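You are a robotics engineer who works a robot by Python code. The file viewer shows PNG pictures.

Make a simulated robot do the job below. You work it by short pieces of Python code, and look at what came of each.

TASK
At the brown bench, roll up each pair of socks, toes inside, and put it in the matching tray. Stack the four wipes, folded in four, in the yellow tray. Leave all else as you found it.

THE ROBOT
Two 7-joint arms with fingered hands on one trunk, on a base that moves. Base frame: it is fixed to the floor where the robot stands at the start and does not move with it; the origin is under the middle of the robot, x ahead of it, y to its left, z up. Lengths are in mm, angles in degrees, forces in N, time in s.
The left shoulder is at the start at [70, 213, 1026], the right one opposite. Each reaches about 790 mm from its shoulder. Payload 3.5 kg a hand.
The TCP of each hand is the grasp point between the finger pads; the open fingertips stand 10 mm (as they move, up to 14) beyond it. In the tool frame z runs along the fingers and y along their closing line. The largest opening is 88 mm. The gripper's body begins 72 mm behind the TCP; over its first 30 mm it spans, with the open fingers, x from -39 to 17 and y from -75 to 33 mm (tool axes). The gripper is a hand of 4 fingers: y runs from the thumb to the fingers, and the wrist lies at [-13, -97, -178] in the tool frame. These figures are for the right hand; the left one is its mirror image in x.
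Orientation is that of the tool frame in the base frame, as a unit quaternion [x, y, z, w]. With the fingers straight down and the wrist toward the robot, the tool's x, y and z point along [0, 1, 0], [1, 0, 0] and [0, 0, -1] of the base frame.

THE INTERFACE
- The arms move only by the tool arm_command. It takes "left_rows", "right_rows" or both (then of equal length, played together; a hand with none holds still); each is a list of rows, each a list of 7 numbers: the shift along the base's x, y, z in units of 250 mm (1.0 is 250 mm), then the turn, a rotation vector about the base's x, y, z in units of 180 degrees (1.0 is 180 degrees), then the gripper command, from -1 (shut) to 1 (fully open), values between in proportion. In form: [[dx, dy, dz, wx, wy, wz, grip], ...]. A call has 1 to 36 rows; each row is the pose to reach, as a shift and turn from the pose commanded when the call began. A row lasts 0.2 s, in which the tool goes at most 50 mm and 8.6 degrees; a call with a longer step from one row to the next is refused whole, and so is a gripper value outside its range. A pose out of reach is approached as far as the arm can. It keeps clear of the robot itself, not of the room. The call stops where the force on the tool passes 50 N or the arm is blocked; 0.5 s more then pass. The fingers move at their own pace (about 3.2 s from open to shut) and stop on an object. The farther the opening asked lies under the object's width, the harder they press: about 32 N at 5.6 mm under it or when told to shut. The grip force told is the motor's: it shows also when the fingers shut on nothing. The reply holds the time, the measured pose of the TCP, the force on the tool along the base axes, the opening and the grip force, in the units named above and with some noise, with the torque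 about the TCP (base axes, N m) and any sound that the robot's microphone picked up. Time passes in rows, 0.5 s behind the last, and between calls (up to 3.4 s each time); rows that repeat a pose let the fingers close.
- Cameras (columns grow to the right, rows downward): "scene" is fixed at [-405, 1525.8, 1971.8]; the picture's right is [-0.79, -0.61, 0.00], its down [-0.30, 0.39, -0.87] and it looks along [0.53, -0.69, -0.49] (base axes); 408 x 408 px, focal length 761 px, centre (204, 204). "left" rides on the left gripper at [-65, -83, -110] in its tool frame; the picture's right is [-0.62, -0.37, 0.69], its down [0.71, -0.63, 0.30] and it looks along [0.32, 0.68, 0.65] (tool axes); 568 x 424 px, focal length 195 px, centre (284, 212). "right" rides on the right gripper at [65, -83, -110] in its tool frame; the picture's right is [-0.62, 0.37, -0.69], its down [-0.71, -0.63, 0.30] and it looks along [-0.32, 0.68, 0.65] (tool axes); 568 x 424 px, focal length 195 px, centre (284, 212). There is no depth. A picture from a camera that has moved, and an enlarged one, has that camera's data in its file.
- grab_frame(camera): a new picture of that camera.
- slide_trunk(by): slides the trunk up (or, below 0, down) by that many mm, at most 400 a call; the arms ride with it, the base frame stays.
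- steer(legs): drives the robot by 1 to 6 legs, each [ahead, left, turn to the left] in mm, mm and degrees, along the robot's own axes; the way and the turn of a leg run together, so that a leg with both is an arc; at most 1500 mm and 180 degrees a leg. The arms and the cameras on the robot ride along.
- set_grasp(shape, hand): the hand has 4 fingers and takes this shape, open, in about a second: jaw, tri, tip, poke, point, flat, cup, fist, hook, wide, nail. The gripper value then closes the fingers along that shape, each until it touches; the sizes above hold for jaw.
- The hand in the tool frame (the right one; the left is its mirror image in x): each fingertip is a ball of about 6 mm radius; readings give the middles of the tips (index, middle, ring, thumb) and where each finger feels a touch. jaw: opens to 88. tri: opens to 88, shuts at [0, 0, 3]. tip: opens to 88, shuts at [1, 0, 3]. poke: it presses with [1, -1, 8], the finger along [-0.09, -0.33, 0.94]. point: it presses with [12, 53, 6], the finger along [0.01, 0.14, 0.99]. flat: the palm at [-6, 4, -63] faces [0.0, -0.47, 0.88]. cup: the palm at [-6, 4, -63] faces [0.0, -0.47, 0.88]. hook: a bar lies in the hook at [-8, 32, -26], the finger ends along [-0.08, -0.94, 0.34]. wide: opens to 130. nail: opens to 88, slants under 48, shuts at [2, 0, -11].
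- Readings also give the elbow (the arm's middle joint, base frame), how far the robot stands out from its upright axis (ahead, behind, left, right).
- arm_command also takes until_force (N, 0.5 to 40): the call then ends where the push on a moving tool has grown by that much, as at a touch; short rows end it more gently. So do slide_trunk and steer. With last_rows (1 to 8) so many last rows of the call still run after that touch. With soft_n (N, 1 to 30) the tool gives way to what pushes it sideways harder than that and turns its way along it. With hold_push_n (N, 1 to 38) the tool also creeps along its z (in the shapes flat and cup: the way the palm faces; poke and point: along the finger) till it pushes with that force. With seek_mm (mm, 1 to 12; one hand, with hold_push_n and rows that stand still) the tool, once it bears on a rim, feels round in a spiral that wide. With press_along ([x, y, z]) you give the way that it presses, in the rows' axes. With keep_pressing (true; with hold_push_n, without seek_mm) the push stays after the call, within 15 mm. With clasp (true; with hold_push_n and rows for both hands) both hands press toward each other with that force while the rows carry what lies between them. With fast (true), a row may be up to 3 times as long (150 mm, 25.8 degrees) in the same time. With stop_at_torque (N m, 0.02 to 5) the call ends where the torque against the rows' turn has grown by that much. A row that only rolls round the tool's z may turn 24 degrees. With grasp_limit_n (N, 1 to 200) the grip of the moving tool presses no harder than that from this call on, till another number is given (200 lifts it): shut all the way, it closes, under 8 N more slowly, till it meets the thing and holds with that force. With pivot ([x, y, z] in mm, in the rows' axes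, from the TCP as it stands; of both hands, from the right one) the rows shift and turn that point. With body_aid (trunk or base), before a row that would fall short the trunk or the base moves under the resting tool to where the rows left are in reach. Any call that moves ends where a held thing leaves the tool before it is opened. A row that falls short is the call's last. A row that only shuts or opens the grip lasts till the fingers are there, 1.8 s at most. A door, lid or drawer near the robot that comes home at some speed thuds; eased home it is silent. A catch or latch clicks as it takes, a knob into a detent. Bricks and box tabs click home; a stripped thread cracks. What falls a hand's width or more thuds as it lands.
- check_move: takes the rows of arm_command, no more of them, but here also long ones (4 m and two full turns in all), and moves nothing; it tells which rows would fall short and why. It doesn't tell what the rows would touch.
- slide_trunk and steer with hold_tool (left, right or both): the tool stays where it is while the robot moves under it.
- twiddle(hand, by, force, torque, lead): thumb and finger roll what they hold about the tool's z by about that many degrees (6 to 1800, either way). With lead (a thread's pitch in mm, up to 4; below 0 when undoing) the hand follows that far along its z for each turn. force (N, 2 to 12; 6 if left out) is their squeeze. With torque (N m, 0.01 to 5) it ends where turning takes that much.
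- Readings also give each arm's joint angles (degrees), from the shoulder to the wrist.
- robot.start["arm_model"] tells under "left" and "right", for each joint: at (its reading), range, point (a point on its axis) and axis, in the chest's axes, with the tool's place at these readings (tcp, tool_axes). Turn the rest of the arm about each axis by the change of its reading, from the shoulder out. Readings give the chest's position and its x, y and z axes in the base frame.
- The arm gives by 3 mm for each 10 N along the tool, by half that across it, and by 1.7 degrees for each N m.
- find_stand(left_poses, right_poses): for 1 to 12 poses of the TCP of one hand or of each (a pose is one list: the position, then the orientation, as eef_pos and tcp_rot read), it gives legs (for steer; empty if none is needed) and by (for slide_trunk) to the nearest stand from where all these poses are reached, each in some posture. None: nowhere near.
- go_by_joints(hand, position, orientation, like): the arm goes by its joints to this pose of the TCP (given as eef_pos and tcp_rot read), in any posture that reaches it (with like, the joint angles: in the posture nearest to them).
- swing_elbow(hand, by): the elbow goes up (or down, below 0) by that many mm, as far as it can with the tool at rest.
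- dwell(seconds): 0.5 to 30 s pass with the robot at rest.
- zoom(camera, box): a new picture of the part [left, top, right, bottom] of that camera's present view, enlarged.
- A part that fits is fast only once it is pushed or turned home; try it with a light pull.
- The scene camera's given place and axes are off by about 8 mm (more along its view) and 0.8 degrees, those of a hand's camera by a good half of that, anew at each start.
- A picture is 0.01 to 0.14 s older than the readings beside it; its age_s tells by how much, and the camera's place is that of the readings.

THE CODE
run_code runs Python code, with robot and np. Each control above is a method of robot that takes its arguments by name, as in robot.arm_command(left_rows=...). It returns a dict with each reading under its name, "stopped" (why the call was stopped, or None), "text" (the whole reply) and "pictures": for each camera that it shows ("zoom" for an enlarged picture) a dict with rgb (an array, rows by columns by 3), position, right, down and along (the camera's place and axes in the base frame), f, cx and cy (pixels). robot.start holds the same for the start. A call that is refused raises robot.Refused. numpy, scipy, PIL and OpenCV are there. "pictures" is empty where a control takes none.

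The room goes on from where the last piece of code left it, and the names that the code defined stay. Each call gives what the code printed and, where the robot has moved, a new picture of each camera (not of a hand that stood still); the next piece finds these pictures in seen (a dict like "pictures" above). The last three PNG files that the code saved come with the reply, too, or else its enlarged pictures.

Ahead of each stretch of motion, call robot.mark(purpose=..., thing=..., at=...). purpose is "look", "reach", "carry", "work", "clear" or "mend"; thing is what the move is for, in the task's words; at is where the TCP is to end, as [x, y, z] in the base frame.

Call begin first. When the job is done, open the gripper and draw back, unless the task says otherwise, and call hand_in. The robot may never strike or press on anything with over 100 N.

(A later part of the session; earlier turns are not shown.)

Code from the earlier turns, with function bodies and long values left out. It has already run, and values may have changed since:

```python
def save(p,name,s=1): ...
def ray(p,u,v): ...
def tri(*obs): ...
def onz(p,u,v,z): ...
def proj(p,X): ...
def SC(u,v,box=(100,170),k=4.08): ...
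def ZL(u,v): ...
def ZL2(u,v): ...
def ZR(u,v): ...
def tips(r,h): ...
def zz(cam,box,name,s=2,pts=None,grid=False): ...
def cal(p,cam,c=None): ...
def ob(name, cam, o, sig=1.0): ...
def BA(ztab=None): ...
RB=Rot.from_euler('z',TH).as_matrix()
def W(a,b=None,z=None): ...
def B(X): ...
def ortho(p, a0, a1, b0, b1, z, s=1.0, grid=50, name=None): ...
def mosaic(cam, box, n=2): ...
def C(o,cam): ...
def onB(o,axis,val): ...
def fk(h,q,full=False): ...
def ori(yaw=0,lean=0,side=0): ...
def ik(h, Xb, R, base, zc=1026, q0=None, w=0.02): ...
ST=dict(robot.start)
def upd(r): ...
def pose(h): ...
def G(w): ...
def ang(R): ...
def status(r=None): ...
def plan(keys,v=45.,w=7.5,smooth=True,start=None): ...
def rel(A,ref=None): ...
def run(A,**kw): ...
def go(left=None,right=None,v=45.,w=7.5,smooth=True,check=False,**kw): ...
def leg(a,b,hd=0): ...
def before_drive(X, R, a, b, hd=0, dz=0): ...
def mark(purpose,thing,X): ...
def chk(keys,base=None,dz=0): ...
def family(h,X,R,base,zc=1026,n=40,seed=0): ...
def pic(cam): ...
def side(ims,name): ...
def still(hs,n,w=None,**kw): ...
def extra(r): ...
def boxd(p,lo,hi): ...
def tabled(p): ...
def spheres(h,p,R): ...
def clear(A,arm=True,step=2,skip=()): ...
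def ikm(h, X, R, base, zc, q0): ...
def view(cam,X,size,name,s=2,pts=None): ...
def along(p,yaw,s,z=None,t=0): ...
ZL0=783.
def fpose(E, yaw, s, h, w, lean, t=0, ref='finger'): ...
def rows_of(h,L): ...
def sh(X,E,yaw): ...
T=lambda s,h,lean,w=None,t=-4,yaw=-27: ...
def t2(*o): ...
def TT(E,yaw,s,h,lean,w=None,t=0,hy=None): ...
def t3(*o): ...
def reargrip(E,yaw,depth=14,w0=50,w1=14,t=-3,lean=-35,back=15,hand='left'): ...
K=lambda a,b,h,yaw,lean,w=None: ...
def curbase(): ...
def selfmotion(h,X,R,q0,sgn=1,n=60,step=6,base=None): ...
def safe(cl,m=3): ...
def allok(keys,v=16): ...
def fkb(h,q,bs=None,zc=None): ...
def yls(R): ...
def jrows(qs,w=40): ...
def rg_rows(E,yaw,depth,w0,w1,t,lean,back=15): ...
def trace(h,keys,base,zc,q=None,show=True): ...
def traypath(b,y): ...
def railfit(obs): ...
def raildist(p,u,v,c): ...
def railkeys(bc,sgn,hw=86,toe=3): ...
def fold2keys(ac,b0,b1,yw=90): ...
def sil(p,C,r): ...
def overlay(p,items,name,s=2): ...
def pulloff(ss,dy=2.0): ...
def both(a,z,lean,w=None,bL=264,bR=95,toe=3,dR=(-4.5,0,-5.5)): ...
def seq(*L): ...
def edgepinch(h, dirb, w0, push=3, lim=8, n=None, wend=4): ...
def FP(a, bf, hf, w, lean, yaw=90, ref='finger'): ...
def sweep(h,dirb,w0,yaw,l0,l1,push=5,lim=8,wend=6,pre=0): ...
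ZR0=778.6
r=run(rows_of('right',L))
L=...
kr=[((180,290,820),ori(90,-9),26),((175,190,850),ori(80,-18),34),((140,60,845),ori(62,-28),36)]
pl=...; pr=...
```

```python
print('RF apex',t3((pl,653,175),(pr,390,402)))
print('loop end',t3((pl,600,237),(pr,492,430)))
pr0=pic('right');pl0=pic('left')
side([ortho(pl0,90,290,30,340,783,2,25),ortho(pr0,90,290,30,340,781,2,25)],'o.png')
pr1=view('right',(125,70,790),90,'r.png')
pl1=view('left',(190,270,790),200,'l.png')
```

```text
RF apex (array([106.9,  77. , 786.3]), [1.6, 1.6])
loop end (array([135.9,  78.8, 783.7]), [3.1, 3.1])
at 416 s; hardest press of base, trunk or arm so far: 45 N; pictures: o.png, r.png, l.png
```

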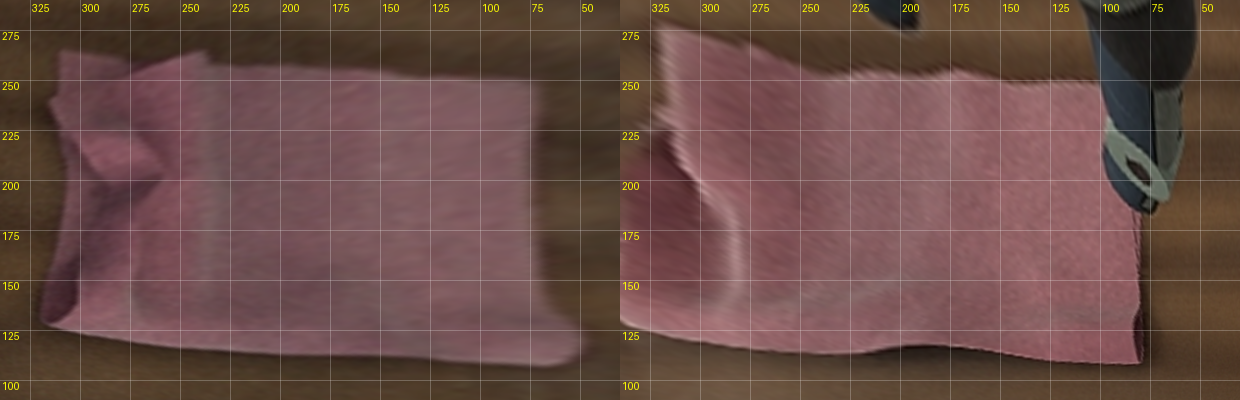

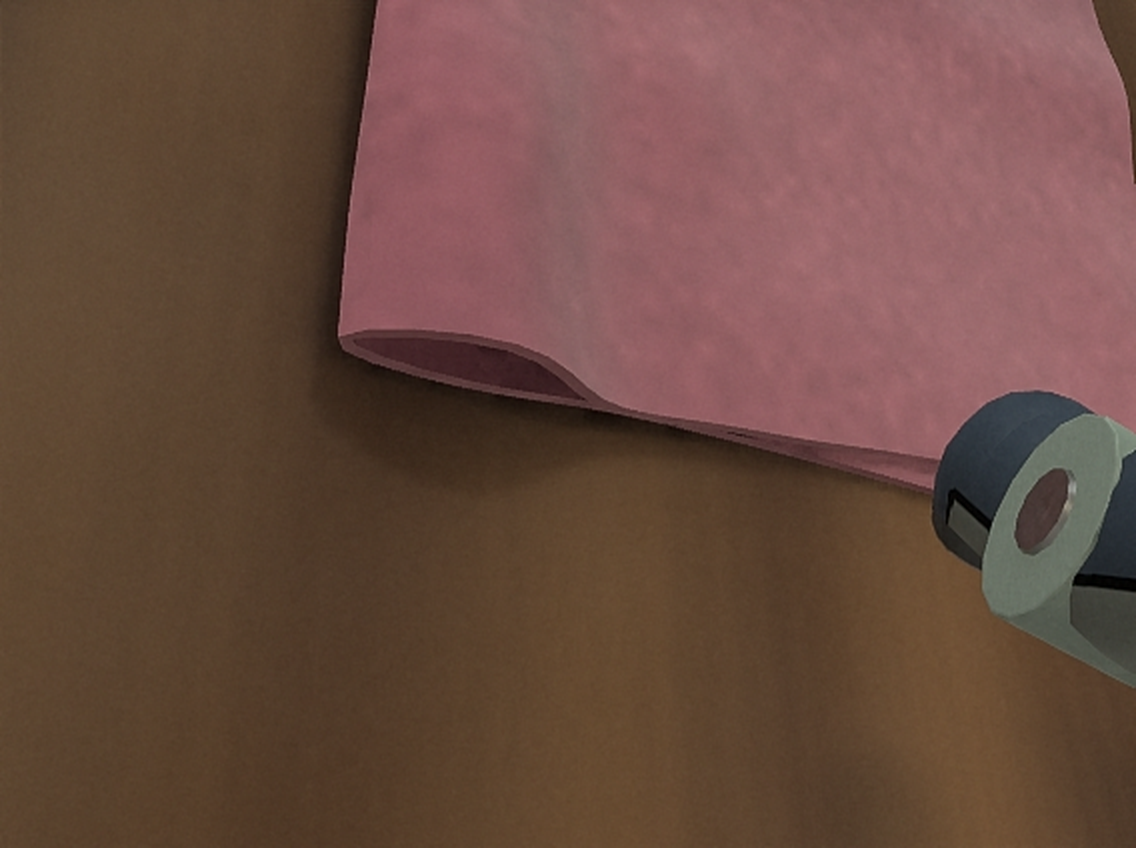

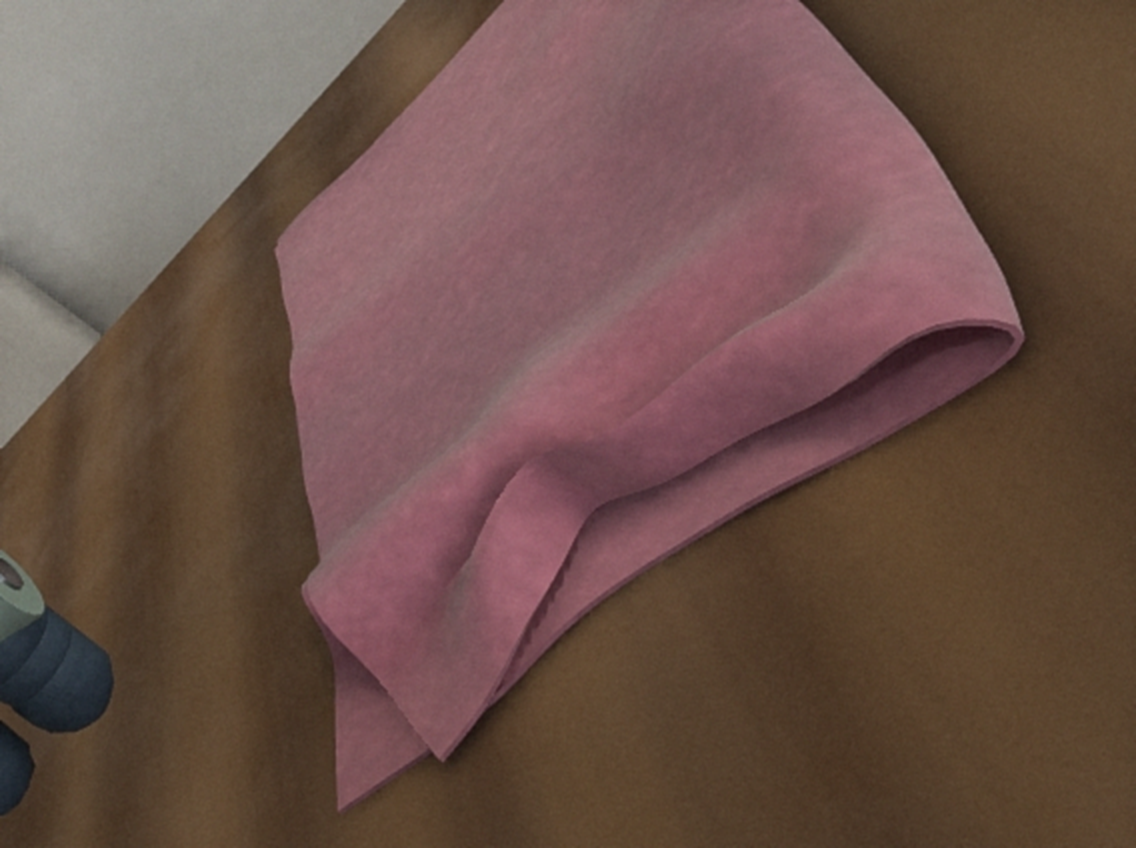

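```python
def FQ(P,yaw,h,w,lean,ref='thumb',z0=None):
    # thumb (or finger) centre over bench point P at height h
    z0=ZR0 if z0 is None else z0
    k=fpose(P,yaw,0,h,w,lean,0,ref);return ((k[0][0],k[0][1],k[0][2]-ZL0+z0),k[1],w)
kr=[FQ((98,88),35,28,33,-12),FQ((98,89),25,9,33,-5)]
if allok({'right':kr},v=20):
    mark('reach','pink wipe',kr[-1][0])
    go(right=kr,v=[22,10]);
    r=still(['right'],4,hold_push_n=3);status();print(B(tips(ST,'right')),ST['right_wrist_torque'])
    pr=view('right',(120,95,785),130,'r.png')
```

```text
left [220.8 420.7 879.6] yaw/lean/side [-78.1 -20.    0. ] w 48.8 gf 0.1 F [0.1, -0.5, -0.5] q [68, 56, 115, 74, 64, -37, -146] elbow [ -52.9  622.1 1073.9]
right [117.8  98.7 790.7] yaw/lean/side [25.1 -5.1  0.2] w 34.9 gf 0.0 F [-0.1, 0.3, 5.0] q [112, 17, 28, 128, 10, 49, -35] elbow [  46.3 -109.6 1213. ]
t 419.3 base [-297.   176.7] 0.1 chest z 1131.4 stopped None
[[136.9 112.8 789.1]
 [142.1 100.5 789.5]
 [148.4  87.9 793. ]
 [ 96.8  88.7 786.4]] [-0.19, 0.24, 0.02]
at 419 s; hardest press of base, trunk or arm so far: 45 N; pictures: scene, right, r.png
```

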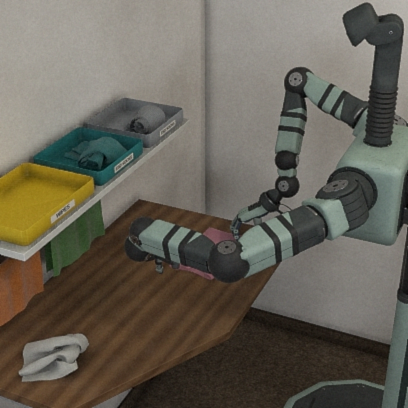

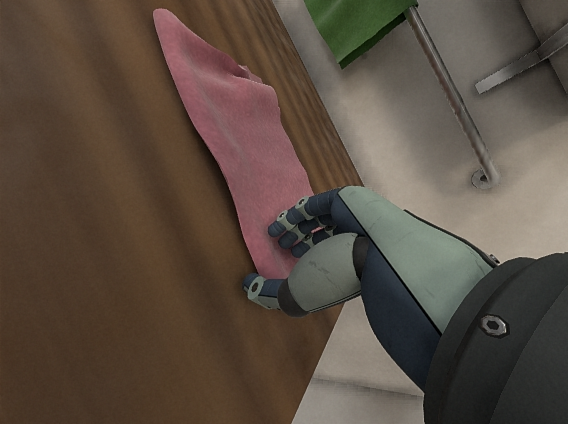

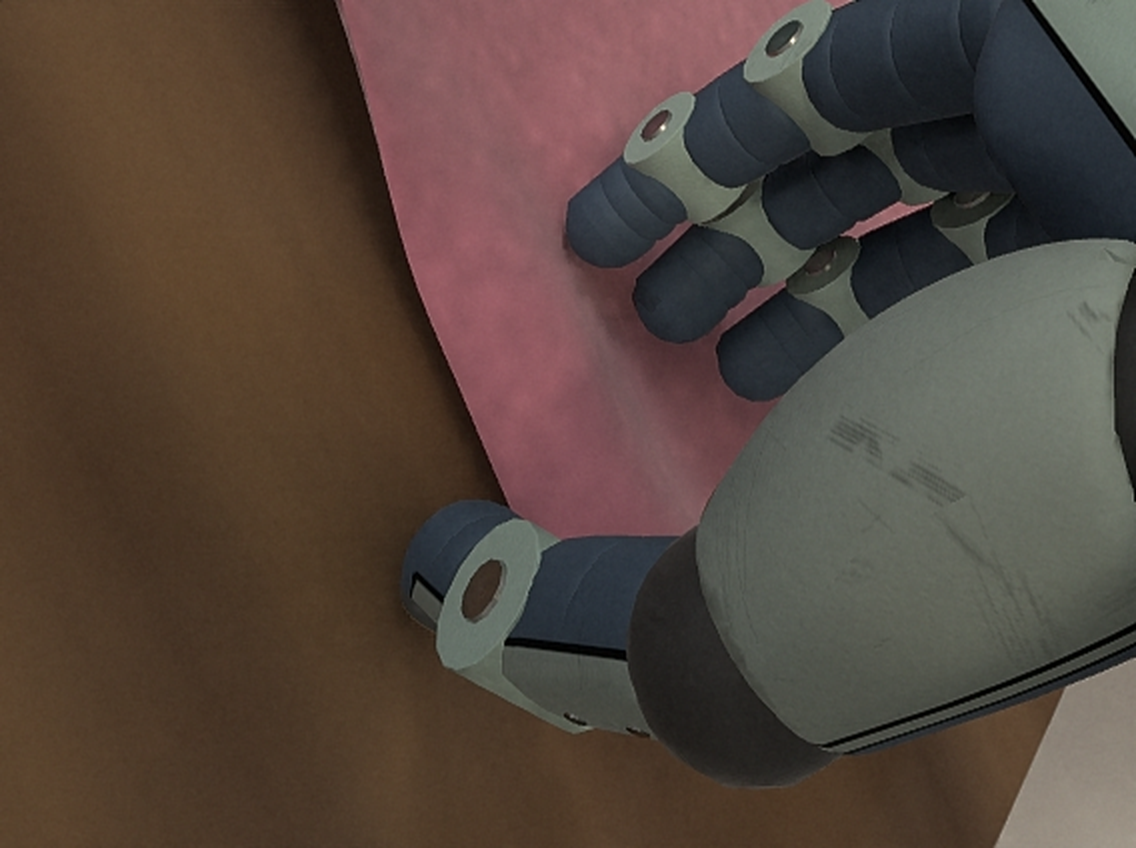

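```python
c,s_=np.cos(np.radians(25)),np.sin(np.radians(25))
mark('work','pink wipe',(132,105,800))
r=sweep('right',(c,s_,0),35,25,-5,-4,push=2.5,lim=10,wend=6);status();print(B(tips(ST,'right')))
pr=view('right',(130,100,790),130,'r0.png')
X=B(ST['right_eef_pos'])
L=[(X+[0,0,2],ori(25,-5),0),(X+[-2,-1,6],ori(26,-10),0),(X+[-5,-2,12],ori(28,-18),0),(X+[-8,-4,16],ori(30,-26),0)]
run(rows_of('right',L));status()
pr=view('right',(125,100,800),160,'r.png');pl=view('left',(135,110,795),200,'l.png')
```

```text
left [220.8 420.6 879.8] yaw/lean/side [-78.1 -20.    0. ] w 48.8 gf 0.0 F [0.3, -0.6, -0.2] q [68, 56, 115, 74, 64, -37, -146] elbow [ -52.9  622.1 1073.9]
right [131.8 104.4 792. ] yaw/lean/side [25.  -4.5 -0. ] w 0.0 gf 10.2 F [0.3, 0.0, 5.0] q [112, 16, 29, 125, 12, 45, -32] elbow [  47.4 -101.6 1217. ]
t 422.3 base [-297.   176.7] 0.1 chest z 1131.3 stopped None
[[126.8 110.3 789.8]
 [138.   99.3 787. ]
 [140.6  82.3 792.2]
 [128.9 103.1 789. ]]
left [221.  420.6 879.5] yaw/lean/side [-78.1 -19.9  -0.1] w 48.8 gf 0.1 F [0.3, -0.6, -0.1] q [68, 56, 115, 74, 64, -37, -147] elbow [ -52.   621.7 1073.9]
right [123.8  99.4 806.3] yaw/lean/side [ 29.8 -25.4  -0.1] w 0.0 gf 10.1 F [1.2, 1.6, 0.5] q [90, 33, 22, 129, -62, 50, -114] elbow [  25.5 -184.7 1104.9]
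t 423.9 base [-297.   176.7] 0.1 chest z 1132.5 stopped None
at 424 s; hardest press of base, trunk or arm so far: 45 N; pictures: scene, right, r0.png, r.png, l.png
```

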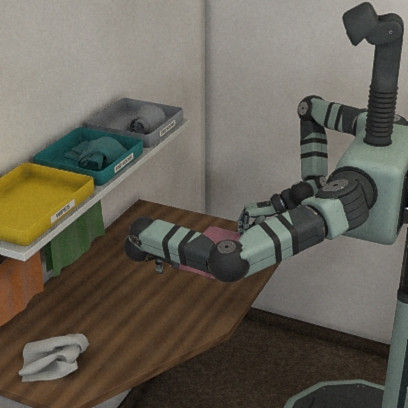

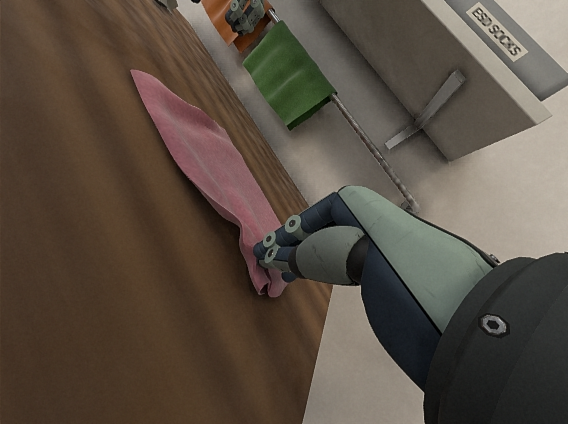

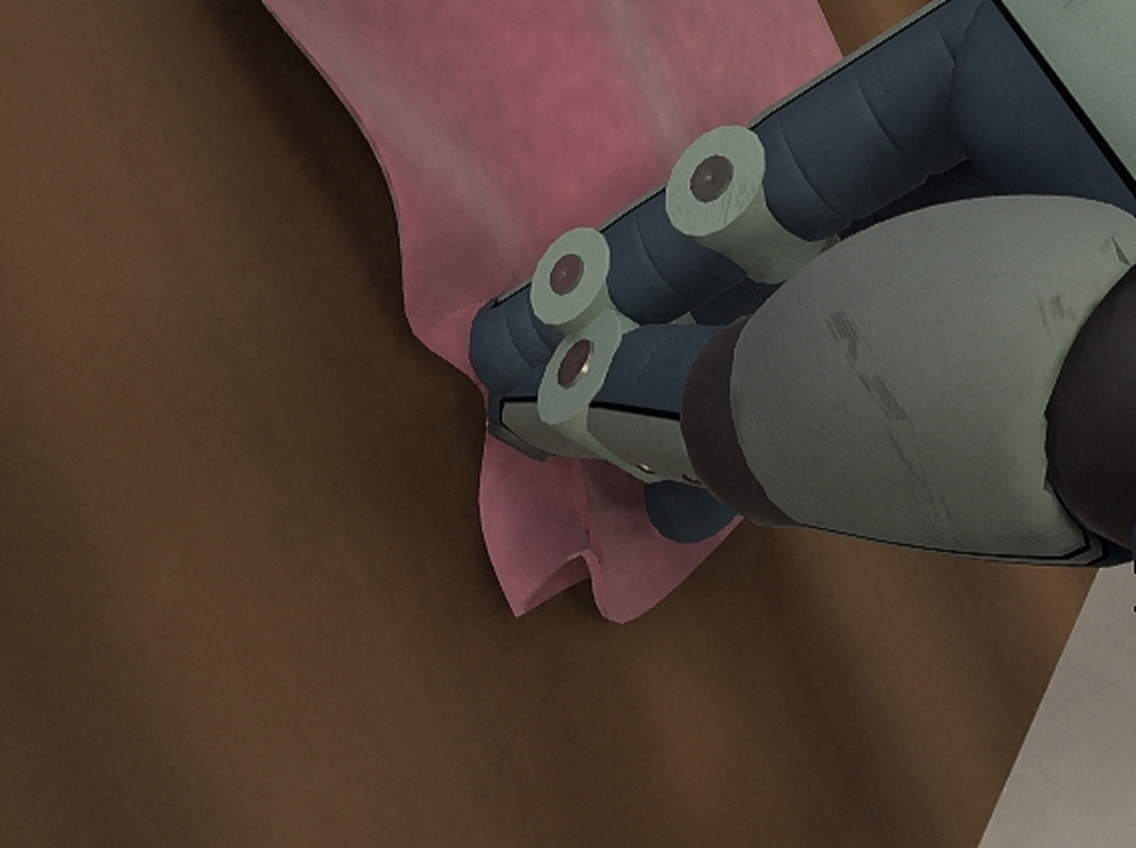

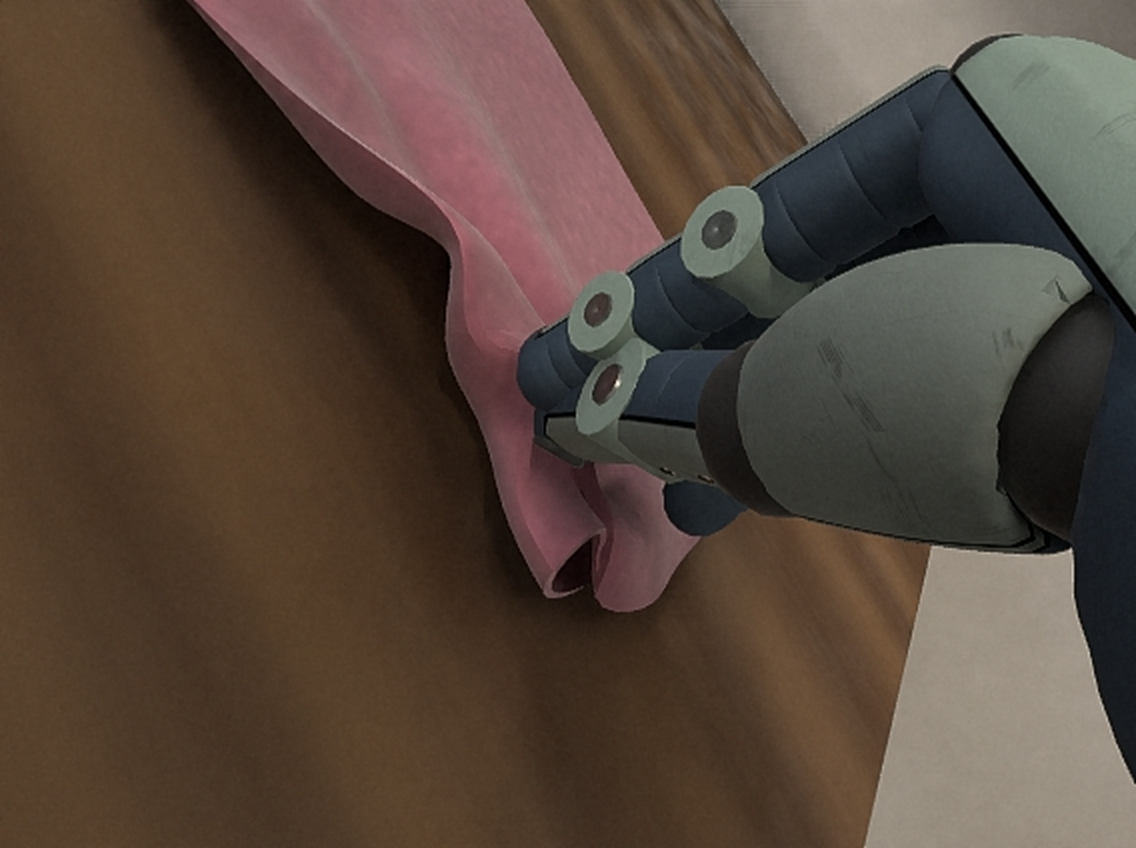

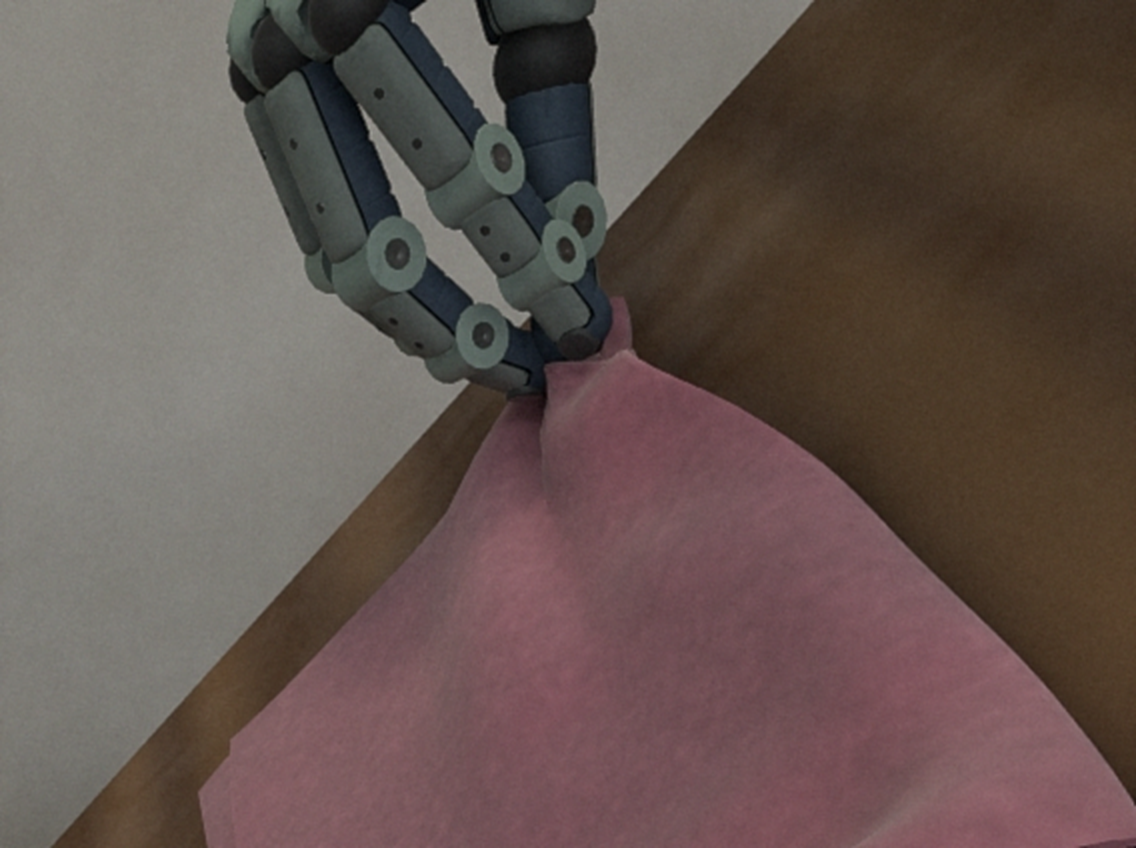

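```python
dr=[((105,70,803),ori(32,-22),0),((76,2,800),ori(36,-18),0)]
print(chk({'right':dr+[((70,-10,830),ori(50,-22),20),((110,-40,830),ori(80,-30),40),((125,-10,790),ori(90,-35),40)]}))
dr0=[((108,74,803),ori(31,-23),0)]
mark('mend','pink wipe',dr[-1][0])
go(right=dr0,v=10);status()
pr=view('right',(130,90,790),300,'r.png');pl=view('left',(170,170,790),380,'l.png')
```

```text
every row is in reach
left [220.9 420.4 879.6] yaw/lean/side [-78.1 -19.9  -0.1] w 48.8 gf 0.1 F [0.1, -0.5, -0.1] q [68, 56, 115, 74, 64, -37, -147] elbow [ -52.   621.7 1073.9]
right [108.   74.5 803.1] yaw/lean/side [ 31.1 -23.2   0.2] w 0.0 gf 10.2 F [0.6, 1.8, 0.5] q [93, 37, 17, 131, -60, 46, -114] elbow [  13.7 -205.6 1116.1]
t 425.3 base [-297.   176.6] 0.1 chest z 1132.4 stopped None
at 425 s; hardest press of base, trunk or arm so far: 45 N; pictures: scene, right, r.png, l.png
```

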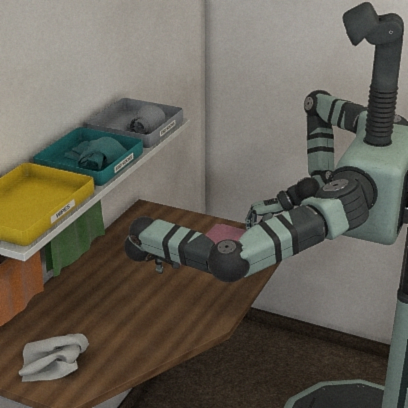

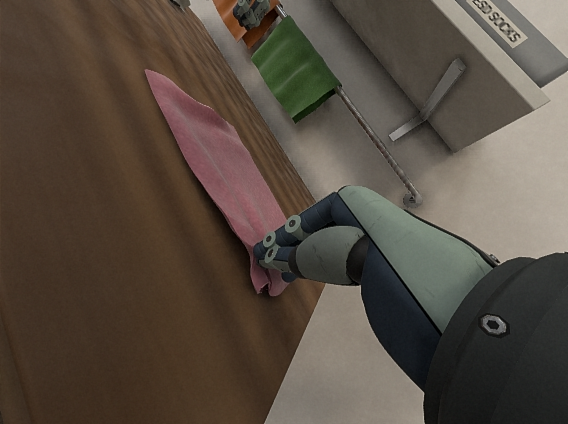

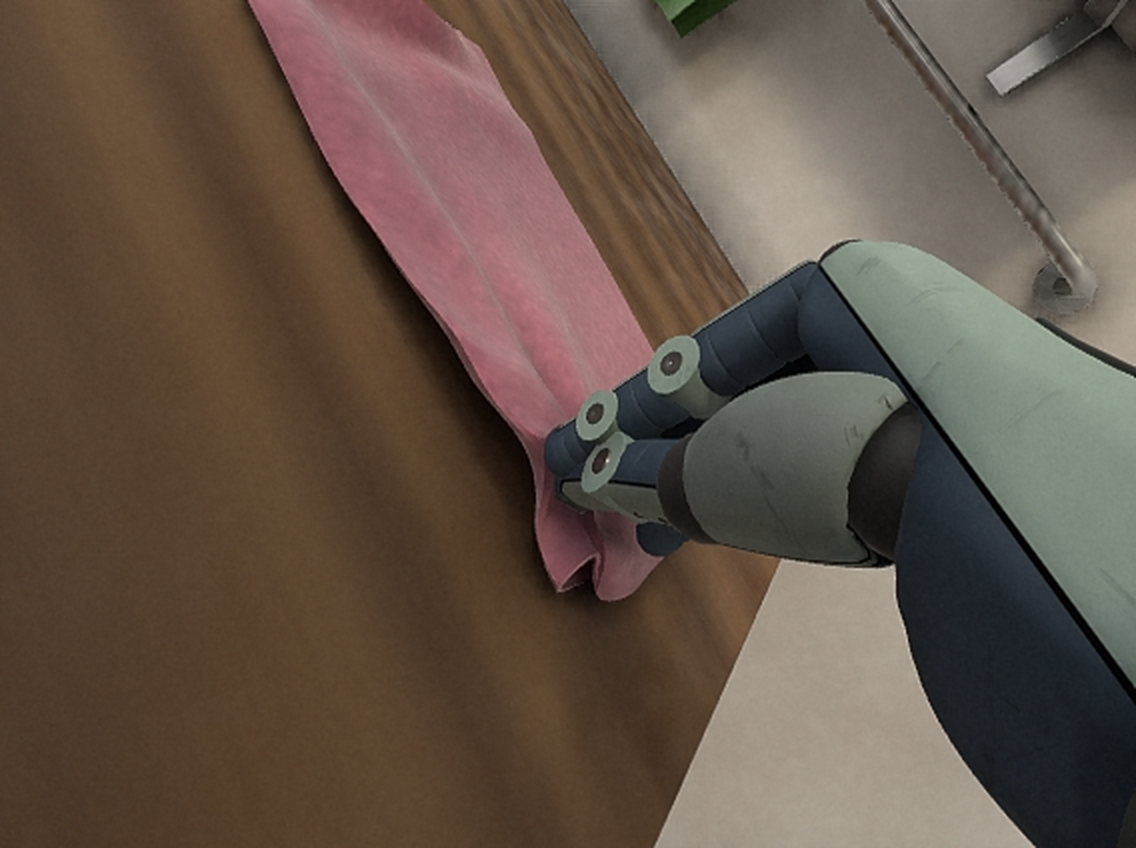

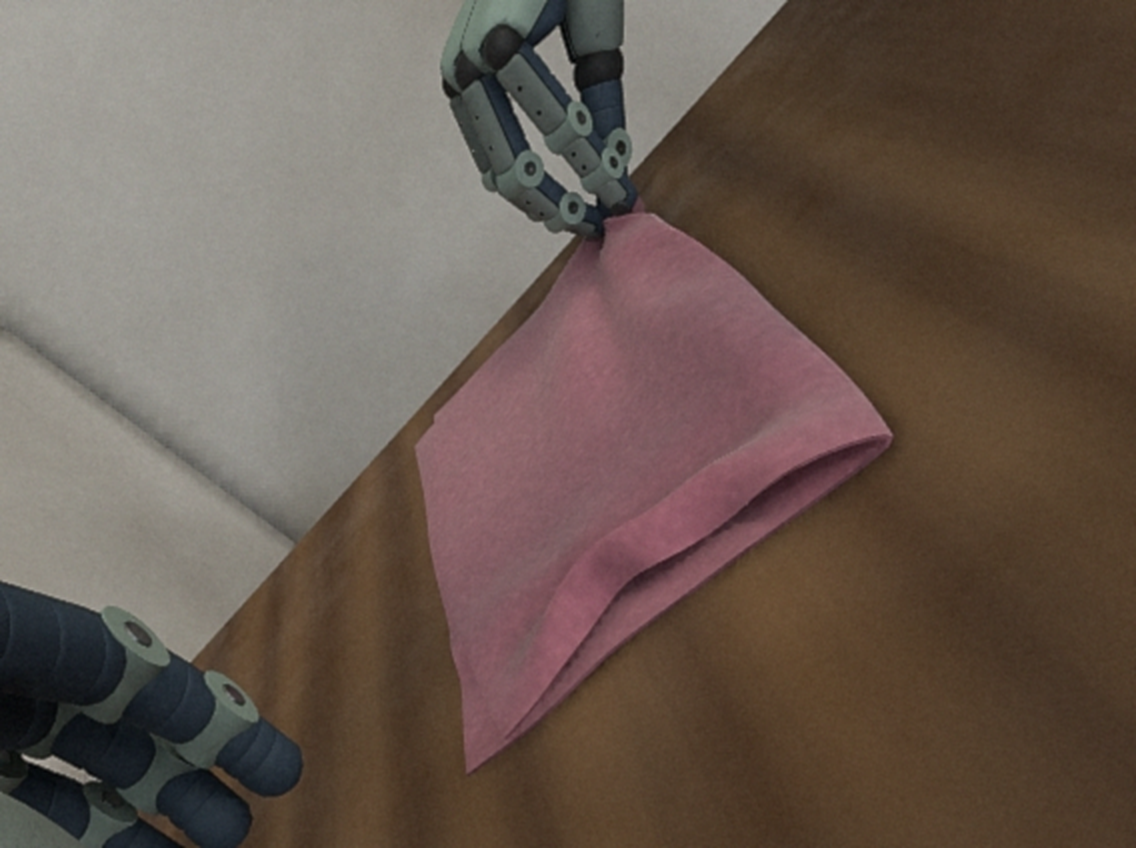

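```python
print([onB((pl,u/2,v/2),2,784).tolist() for u,v in[(416,447),(437,415),(500,352),(468,772),(892,437)]])
dr=[((88,32,801),ori(33,-21),0),((70,-8,798),ori(36,-18),0)]
if allok({'right':dr},v=12):
    go(right=dr,v=14);status()
    pr=view('right',(110,0,790),300,'r.png');pl=view('left',(130,100,790),400,'l.png');pz=view('scene',(130,60,790),330,'z.png')
```

```text
[[237.9, 49.6, 784.0], [221.5, 39.9, 784.0], [180.4, 43.7, 784.0], [250.7, 287.9, 784.0], [110.2, 288.4, 784.0]]
left [220.7 420.  879.7] yaw/lean/side [-78.1 -19.9  -0.1] w 48.8 gf 0.0 F [0.1, -0.6, -0.1] q [68, 56, 115, 74, 64, -37, -147] elbow [ -52.1  620.7 1074.1]
right [ 69.7  -7.5 797.6] yaw/lean/side [ 35.8 -18.1  -0. ] w 0.0 gf 2.8 F [0.6, 1.1, 0.6] q [107, 48, -4, 135, -54, 27, -113] elbow [ -33.2 -256.2 1163.1]
t 427.3 base [-297.   176.7] 0.1 chest z 1132.4 stopped None
at 429 s; hardest press of base, trunk or arm so far: 45 N; pictures: scene, right, r.png, l.png, z.png
```

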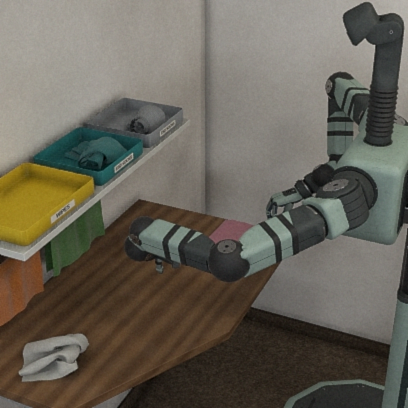

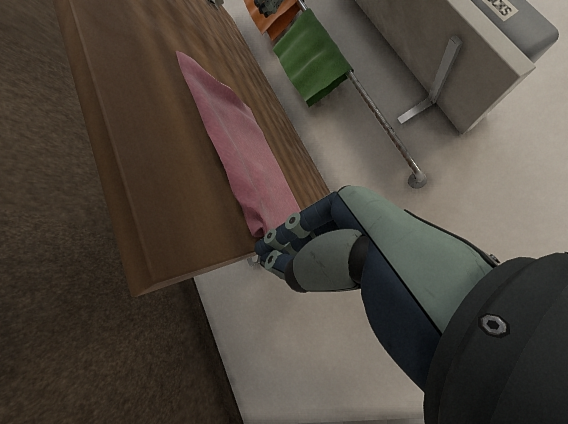

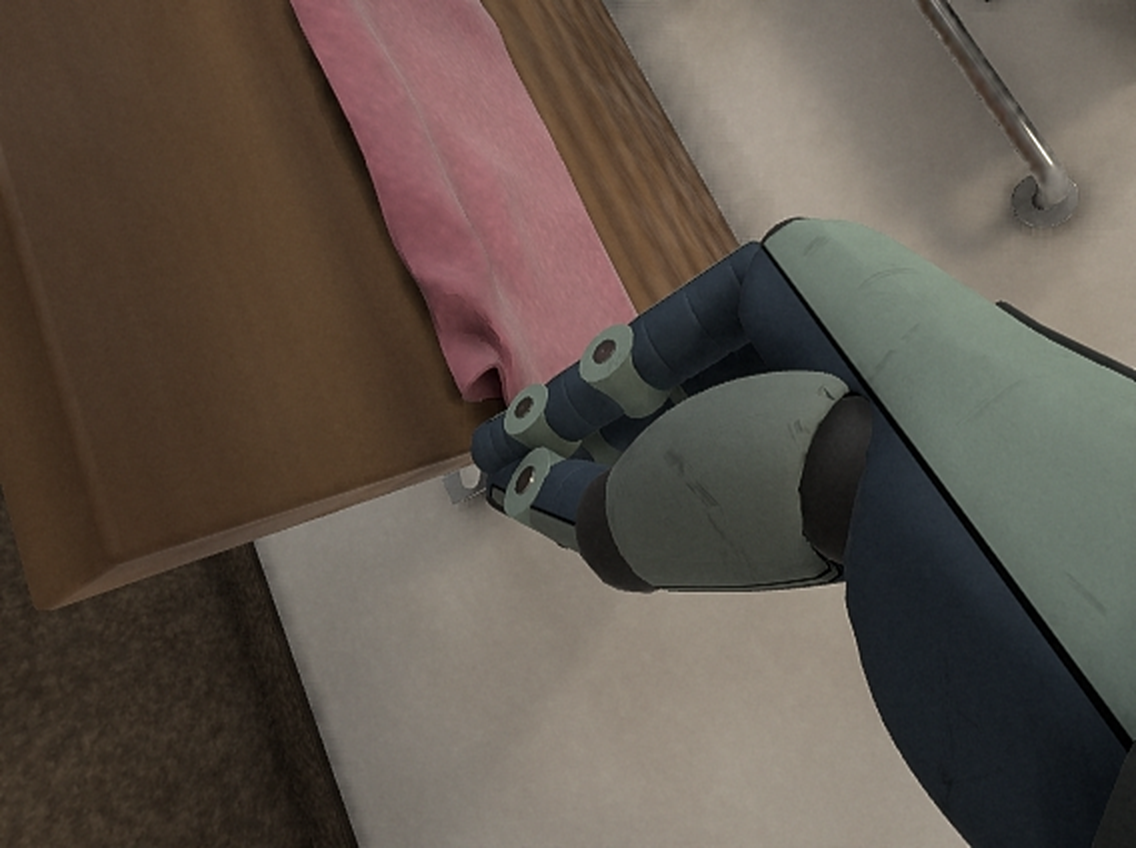

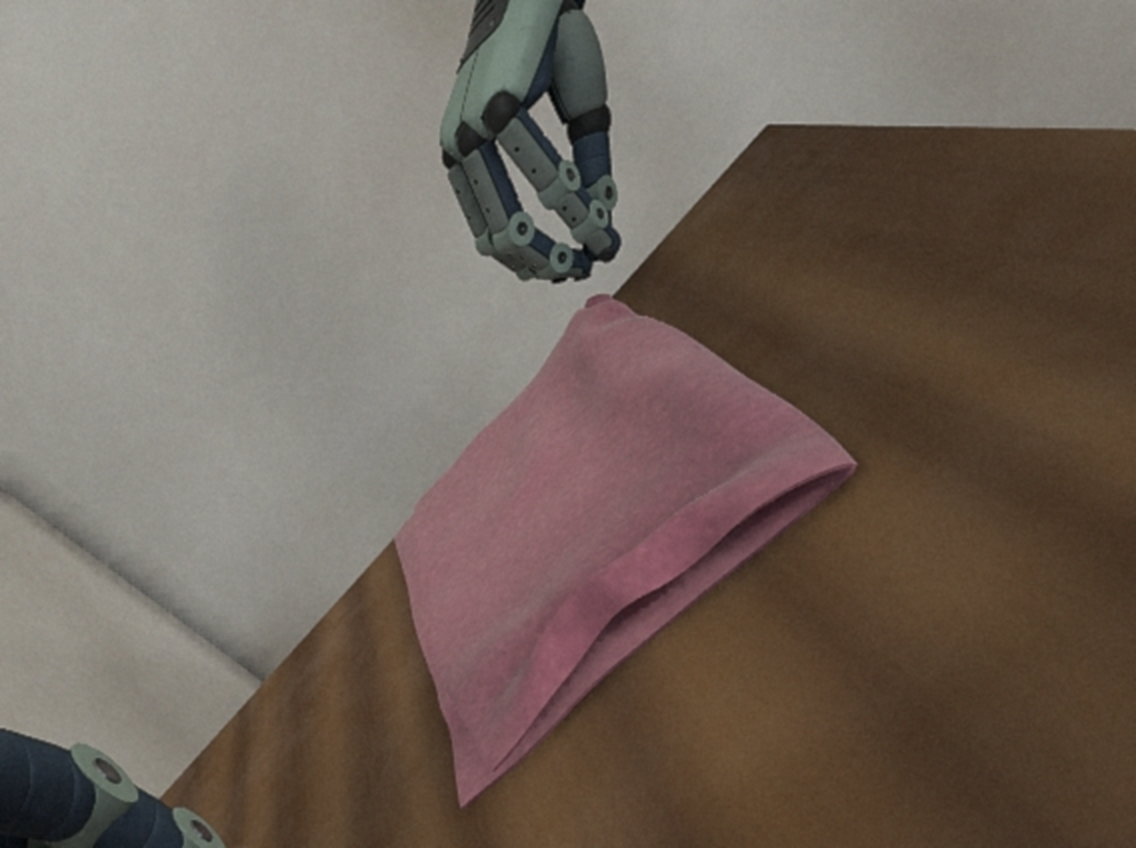

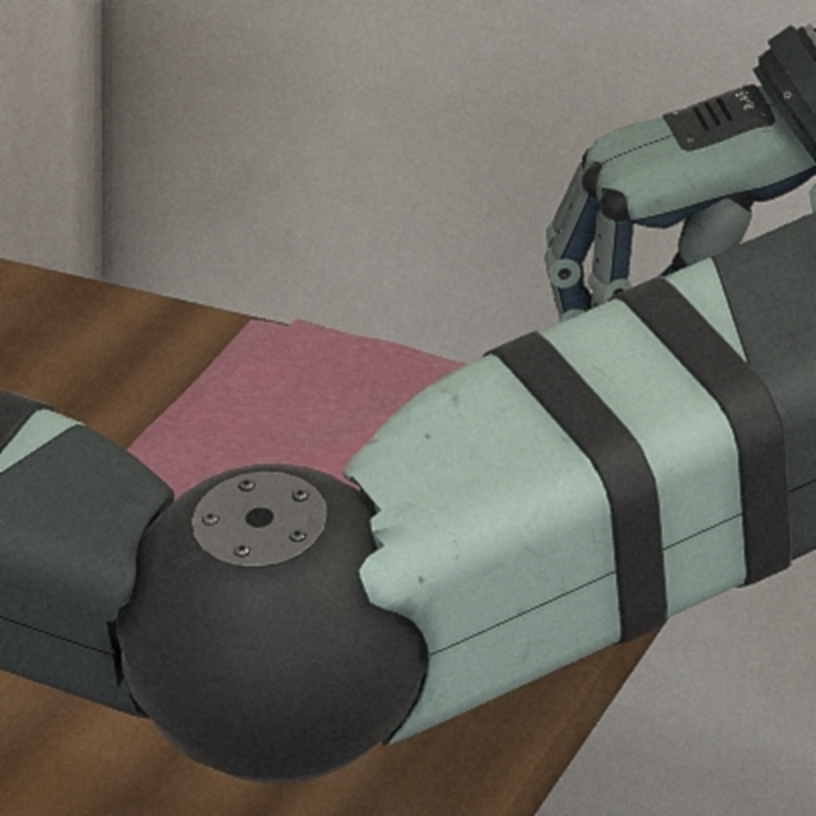

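```python
kr=[((85,-25,812),ori(55,-24),16),((135,-42,805),ori(90,-35),36)]
if allok({'right':kr},v=25):
    mark('reach','pink wipe',kr[-1][0])
    go(right=kr,v=25);status()
    pr=view('right',(140,0,783),200,'r.png');pl=view('left',(140,60,790),260,'l.png')
    side([ortho(pic('left'),60,260,-40,260,783,2,25),ortho(pic('right'),60,260,-40,260,780,2,25)],'o.png')
```

```text
left [220.7 419.8 879.9] yaw/lean/side [-78.1 -20.    0. ] w 48.8 gf 0.0 F [0.4, -0.4, -0.4] q [68, 56, 115, 74, 64, -37, -147] elbow [ -52.9  622.1 1073.9]
right [135.1 -41.2 804.9] yaw/lean/side [ 90.  -35.1  -0.2] w 34.9 gf 0.1 F [-0.4, 0.6, 1.3] q [90, 45, 16, 73, -65, -52, -87] elbow [ -15.1 -239.8 1102.9]
t 431.5 base [-297.   176.7] 0.1 chest z 1132.4 stopped None
at 432 s; hardest press of base, trunk or arm so far: 45 N; pictures: scene, right, r.png, l.png, o.png
```

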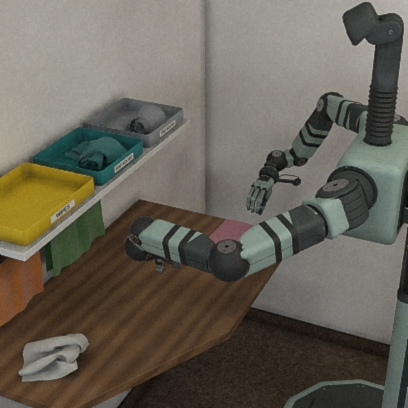

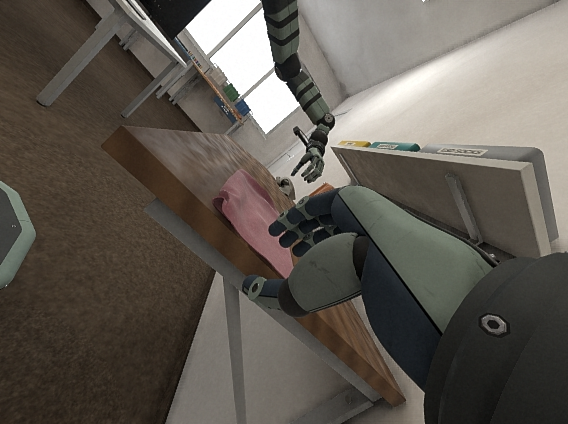

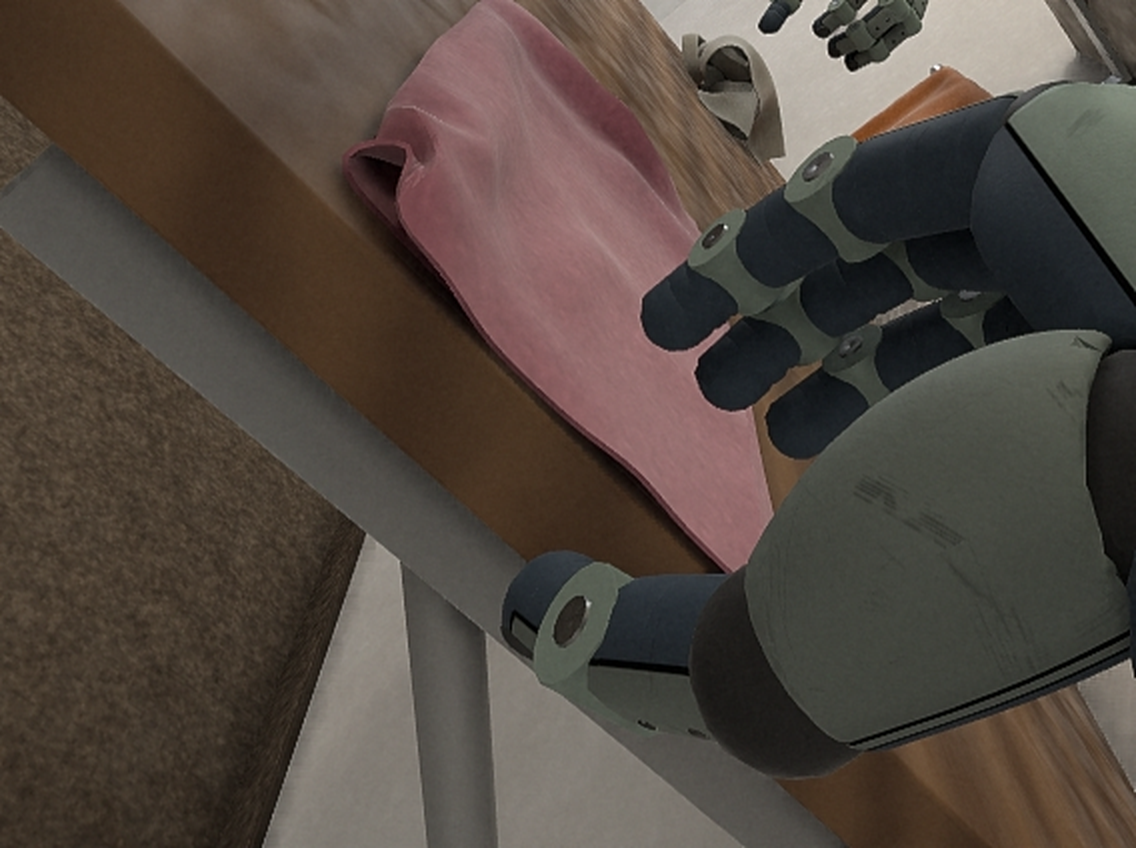

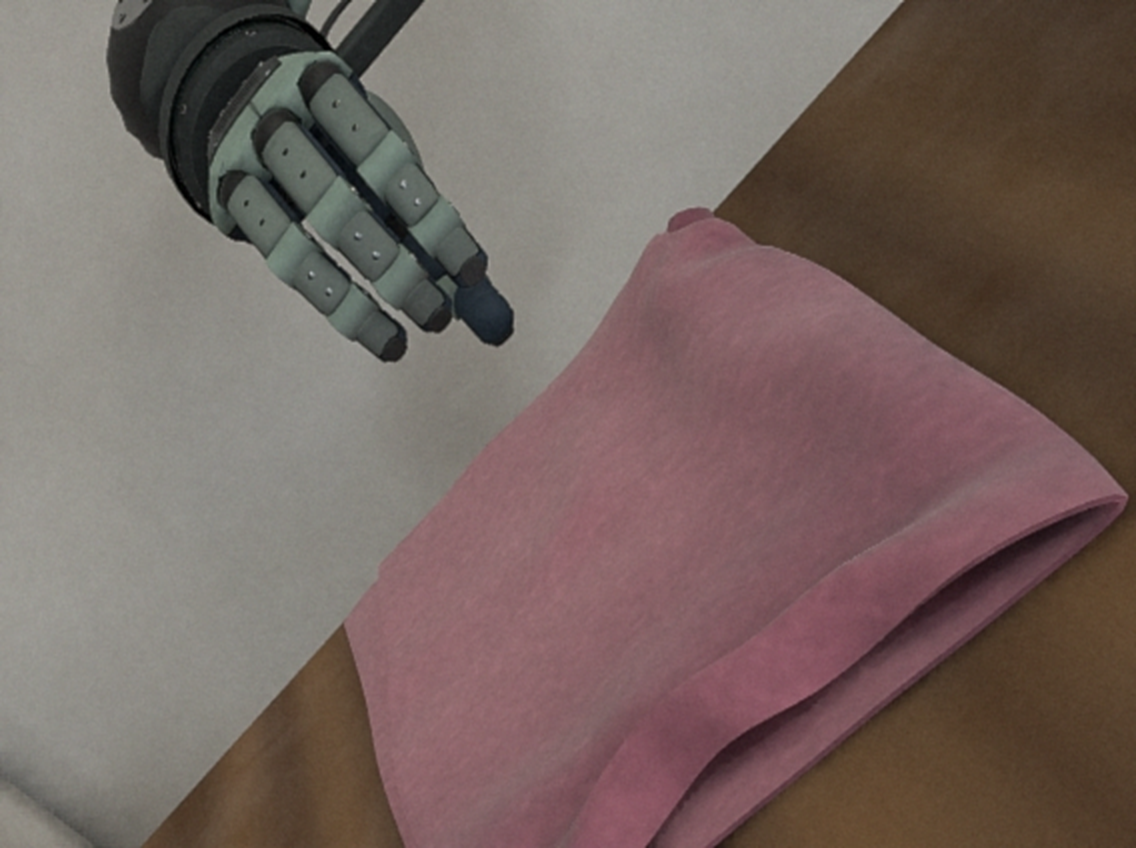

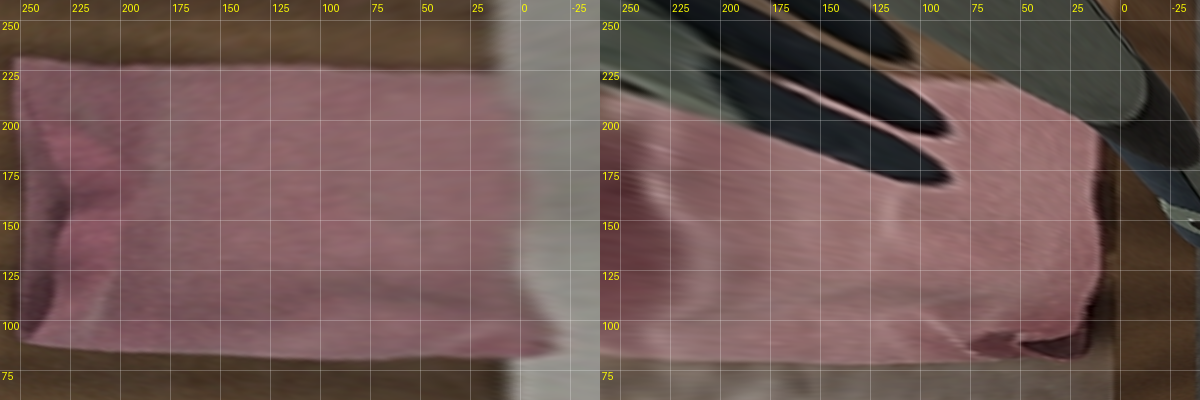

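```python
ZR0=779.5
kr=[FP(120,20,42,26,-12),FP(93,56,24,20,8),FP(92,58,11,20,10)]
mark('mend','pink wipe',(92,5,795))
if allok({'right':kr},v=20):
    go(right=kr,v=[25,22,8])
    d=RB@np.array([0,-1,0.])
    rows=[[0,0,0,0,0,0,G(20)]]*3+[[*(d*6.2*i/250).tolist(),0,0,0,G(20)] for i in range(1,7)]
    r=upd(robot.arm_command(right_rows=rows,hold_push_n=1.5));status();extra(r);print(B(tips(ST,'right')))
    pr=view('right',(130,0,783),240,'r.png');pl=view('left',(140,60,790),300,'l.png')
```

```text
left [220.7 420.8 879.3] yaw/lean/side [-78.1 -19.9  -0.1] w 48.8 gf 0.1 F [0.1, -0.8, -0.1] q [68, 56, 115, 74, 64, -37, -147] elbow [ -52.9  622.1 1073.9]
right [ 91.9   4.5 794.3] yaw/lean/side [90.  10.2  0. ] w 19.1 gf 0.2 F [1.2, 1.0, 0.8] q [123, 5, -9, 115, -32, -10, -94] elbow [  34.   -66.5 1267.1]
t 436.7 base [-297.   176.7] 0.1 chest z 1132.5 stopped None
right joints allow a turn about the tool's z of: [70.0, -90.0] | hardest press of base, trunk or arm so far: 45 N | stops so far: 1
[[ 86.8  19.3 786.8]
 [100.6  18.7 788.5]
 [115.5  20.3 791.8]
 [ 92.6 -13.  794.4]]
at 437 s; hardest press of base, trunk or arm so far: 45 N; pictures: scene, right, r.png, l.png
```

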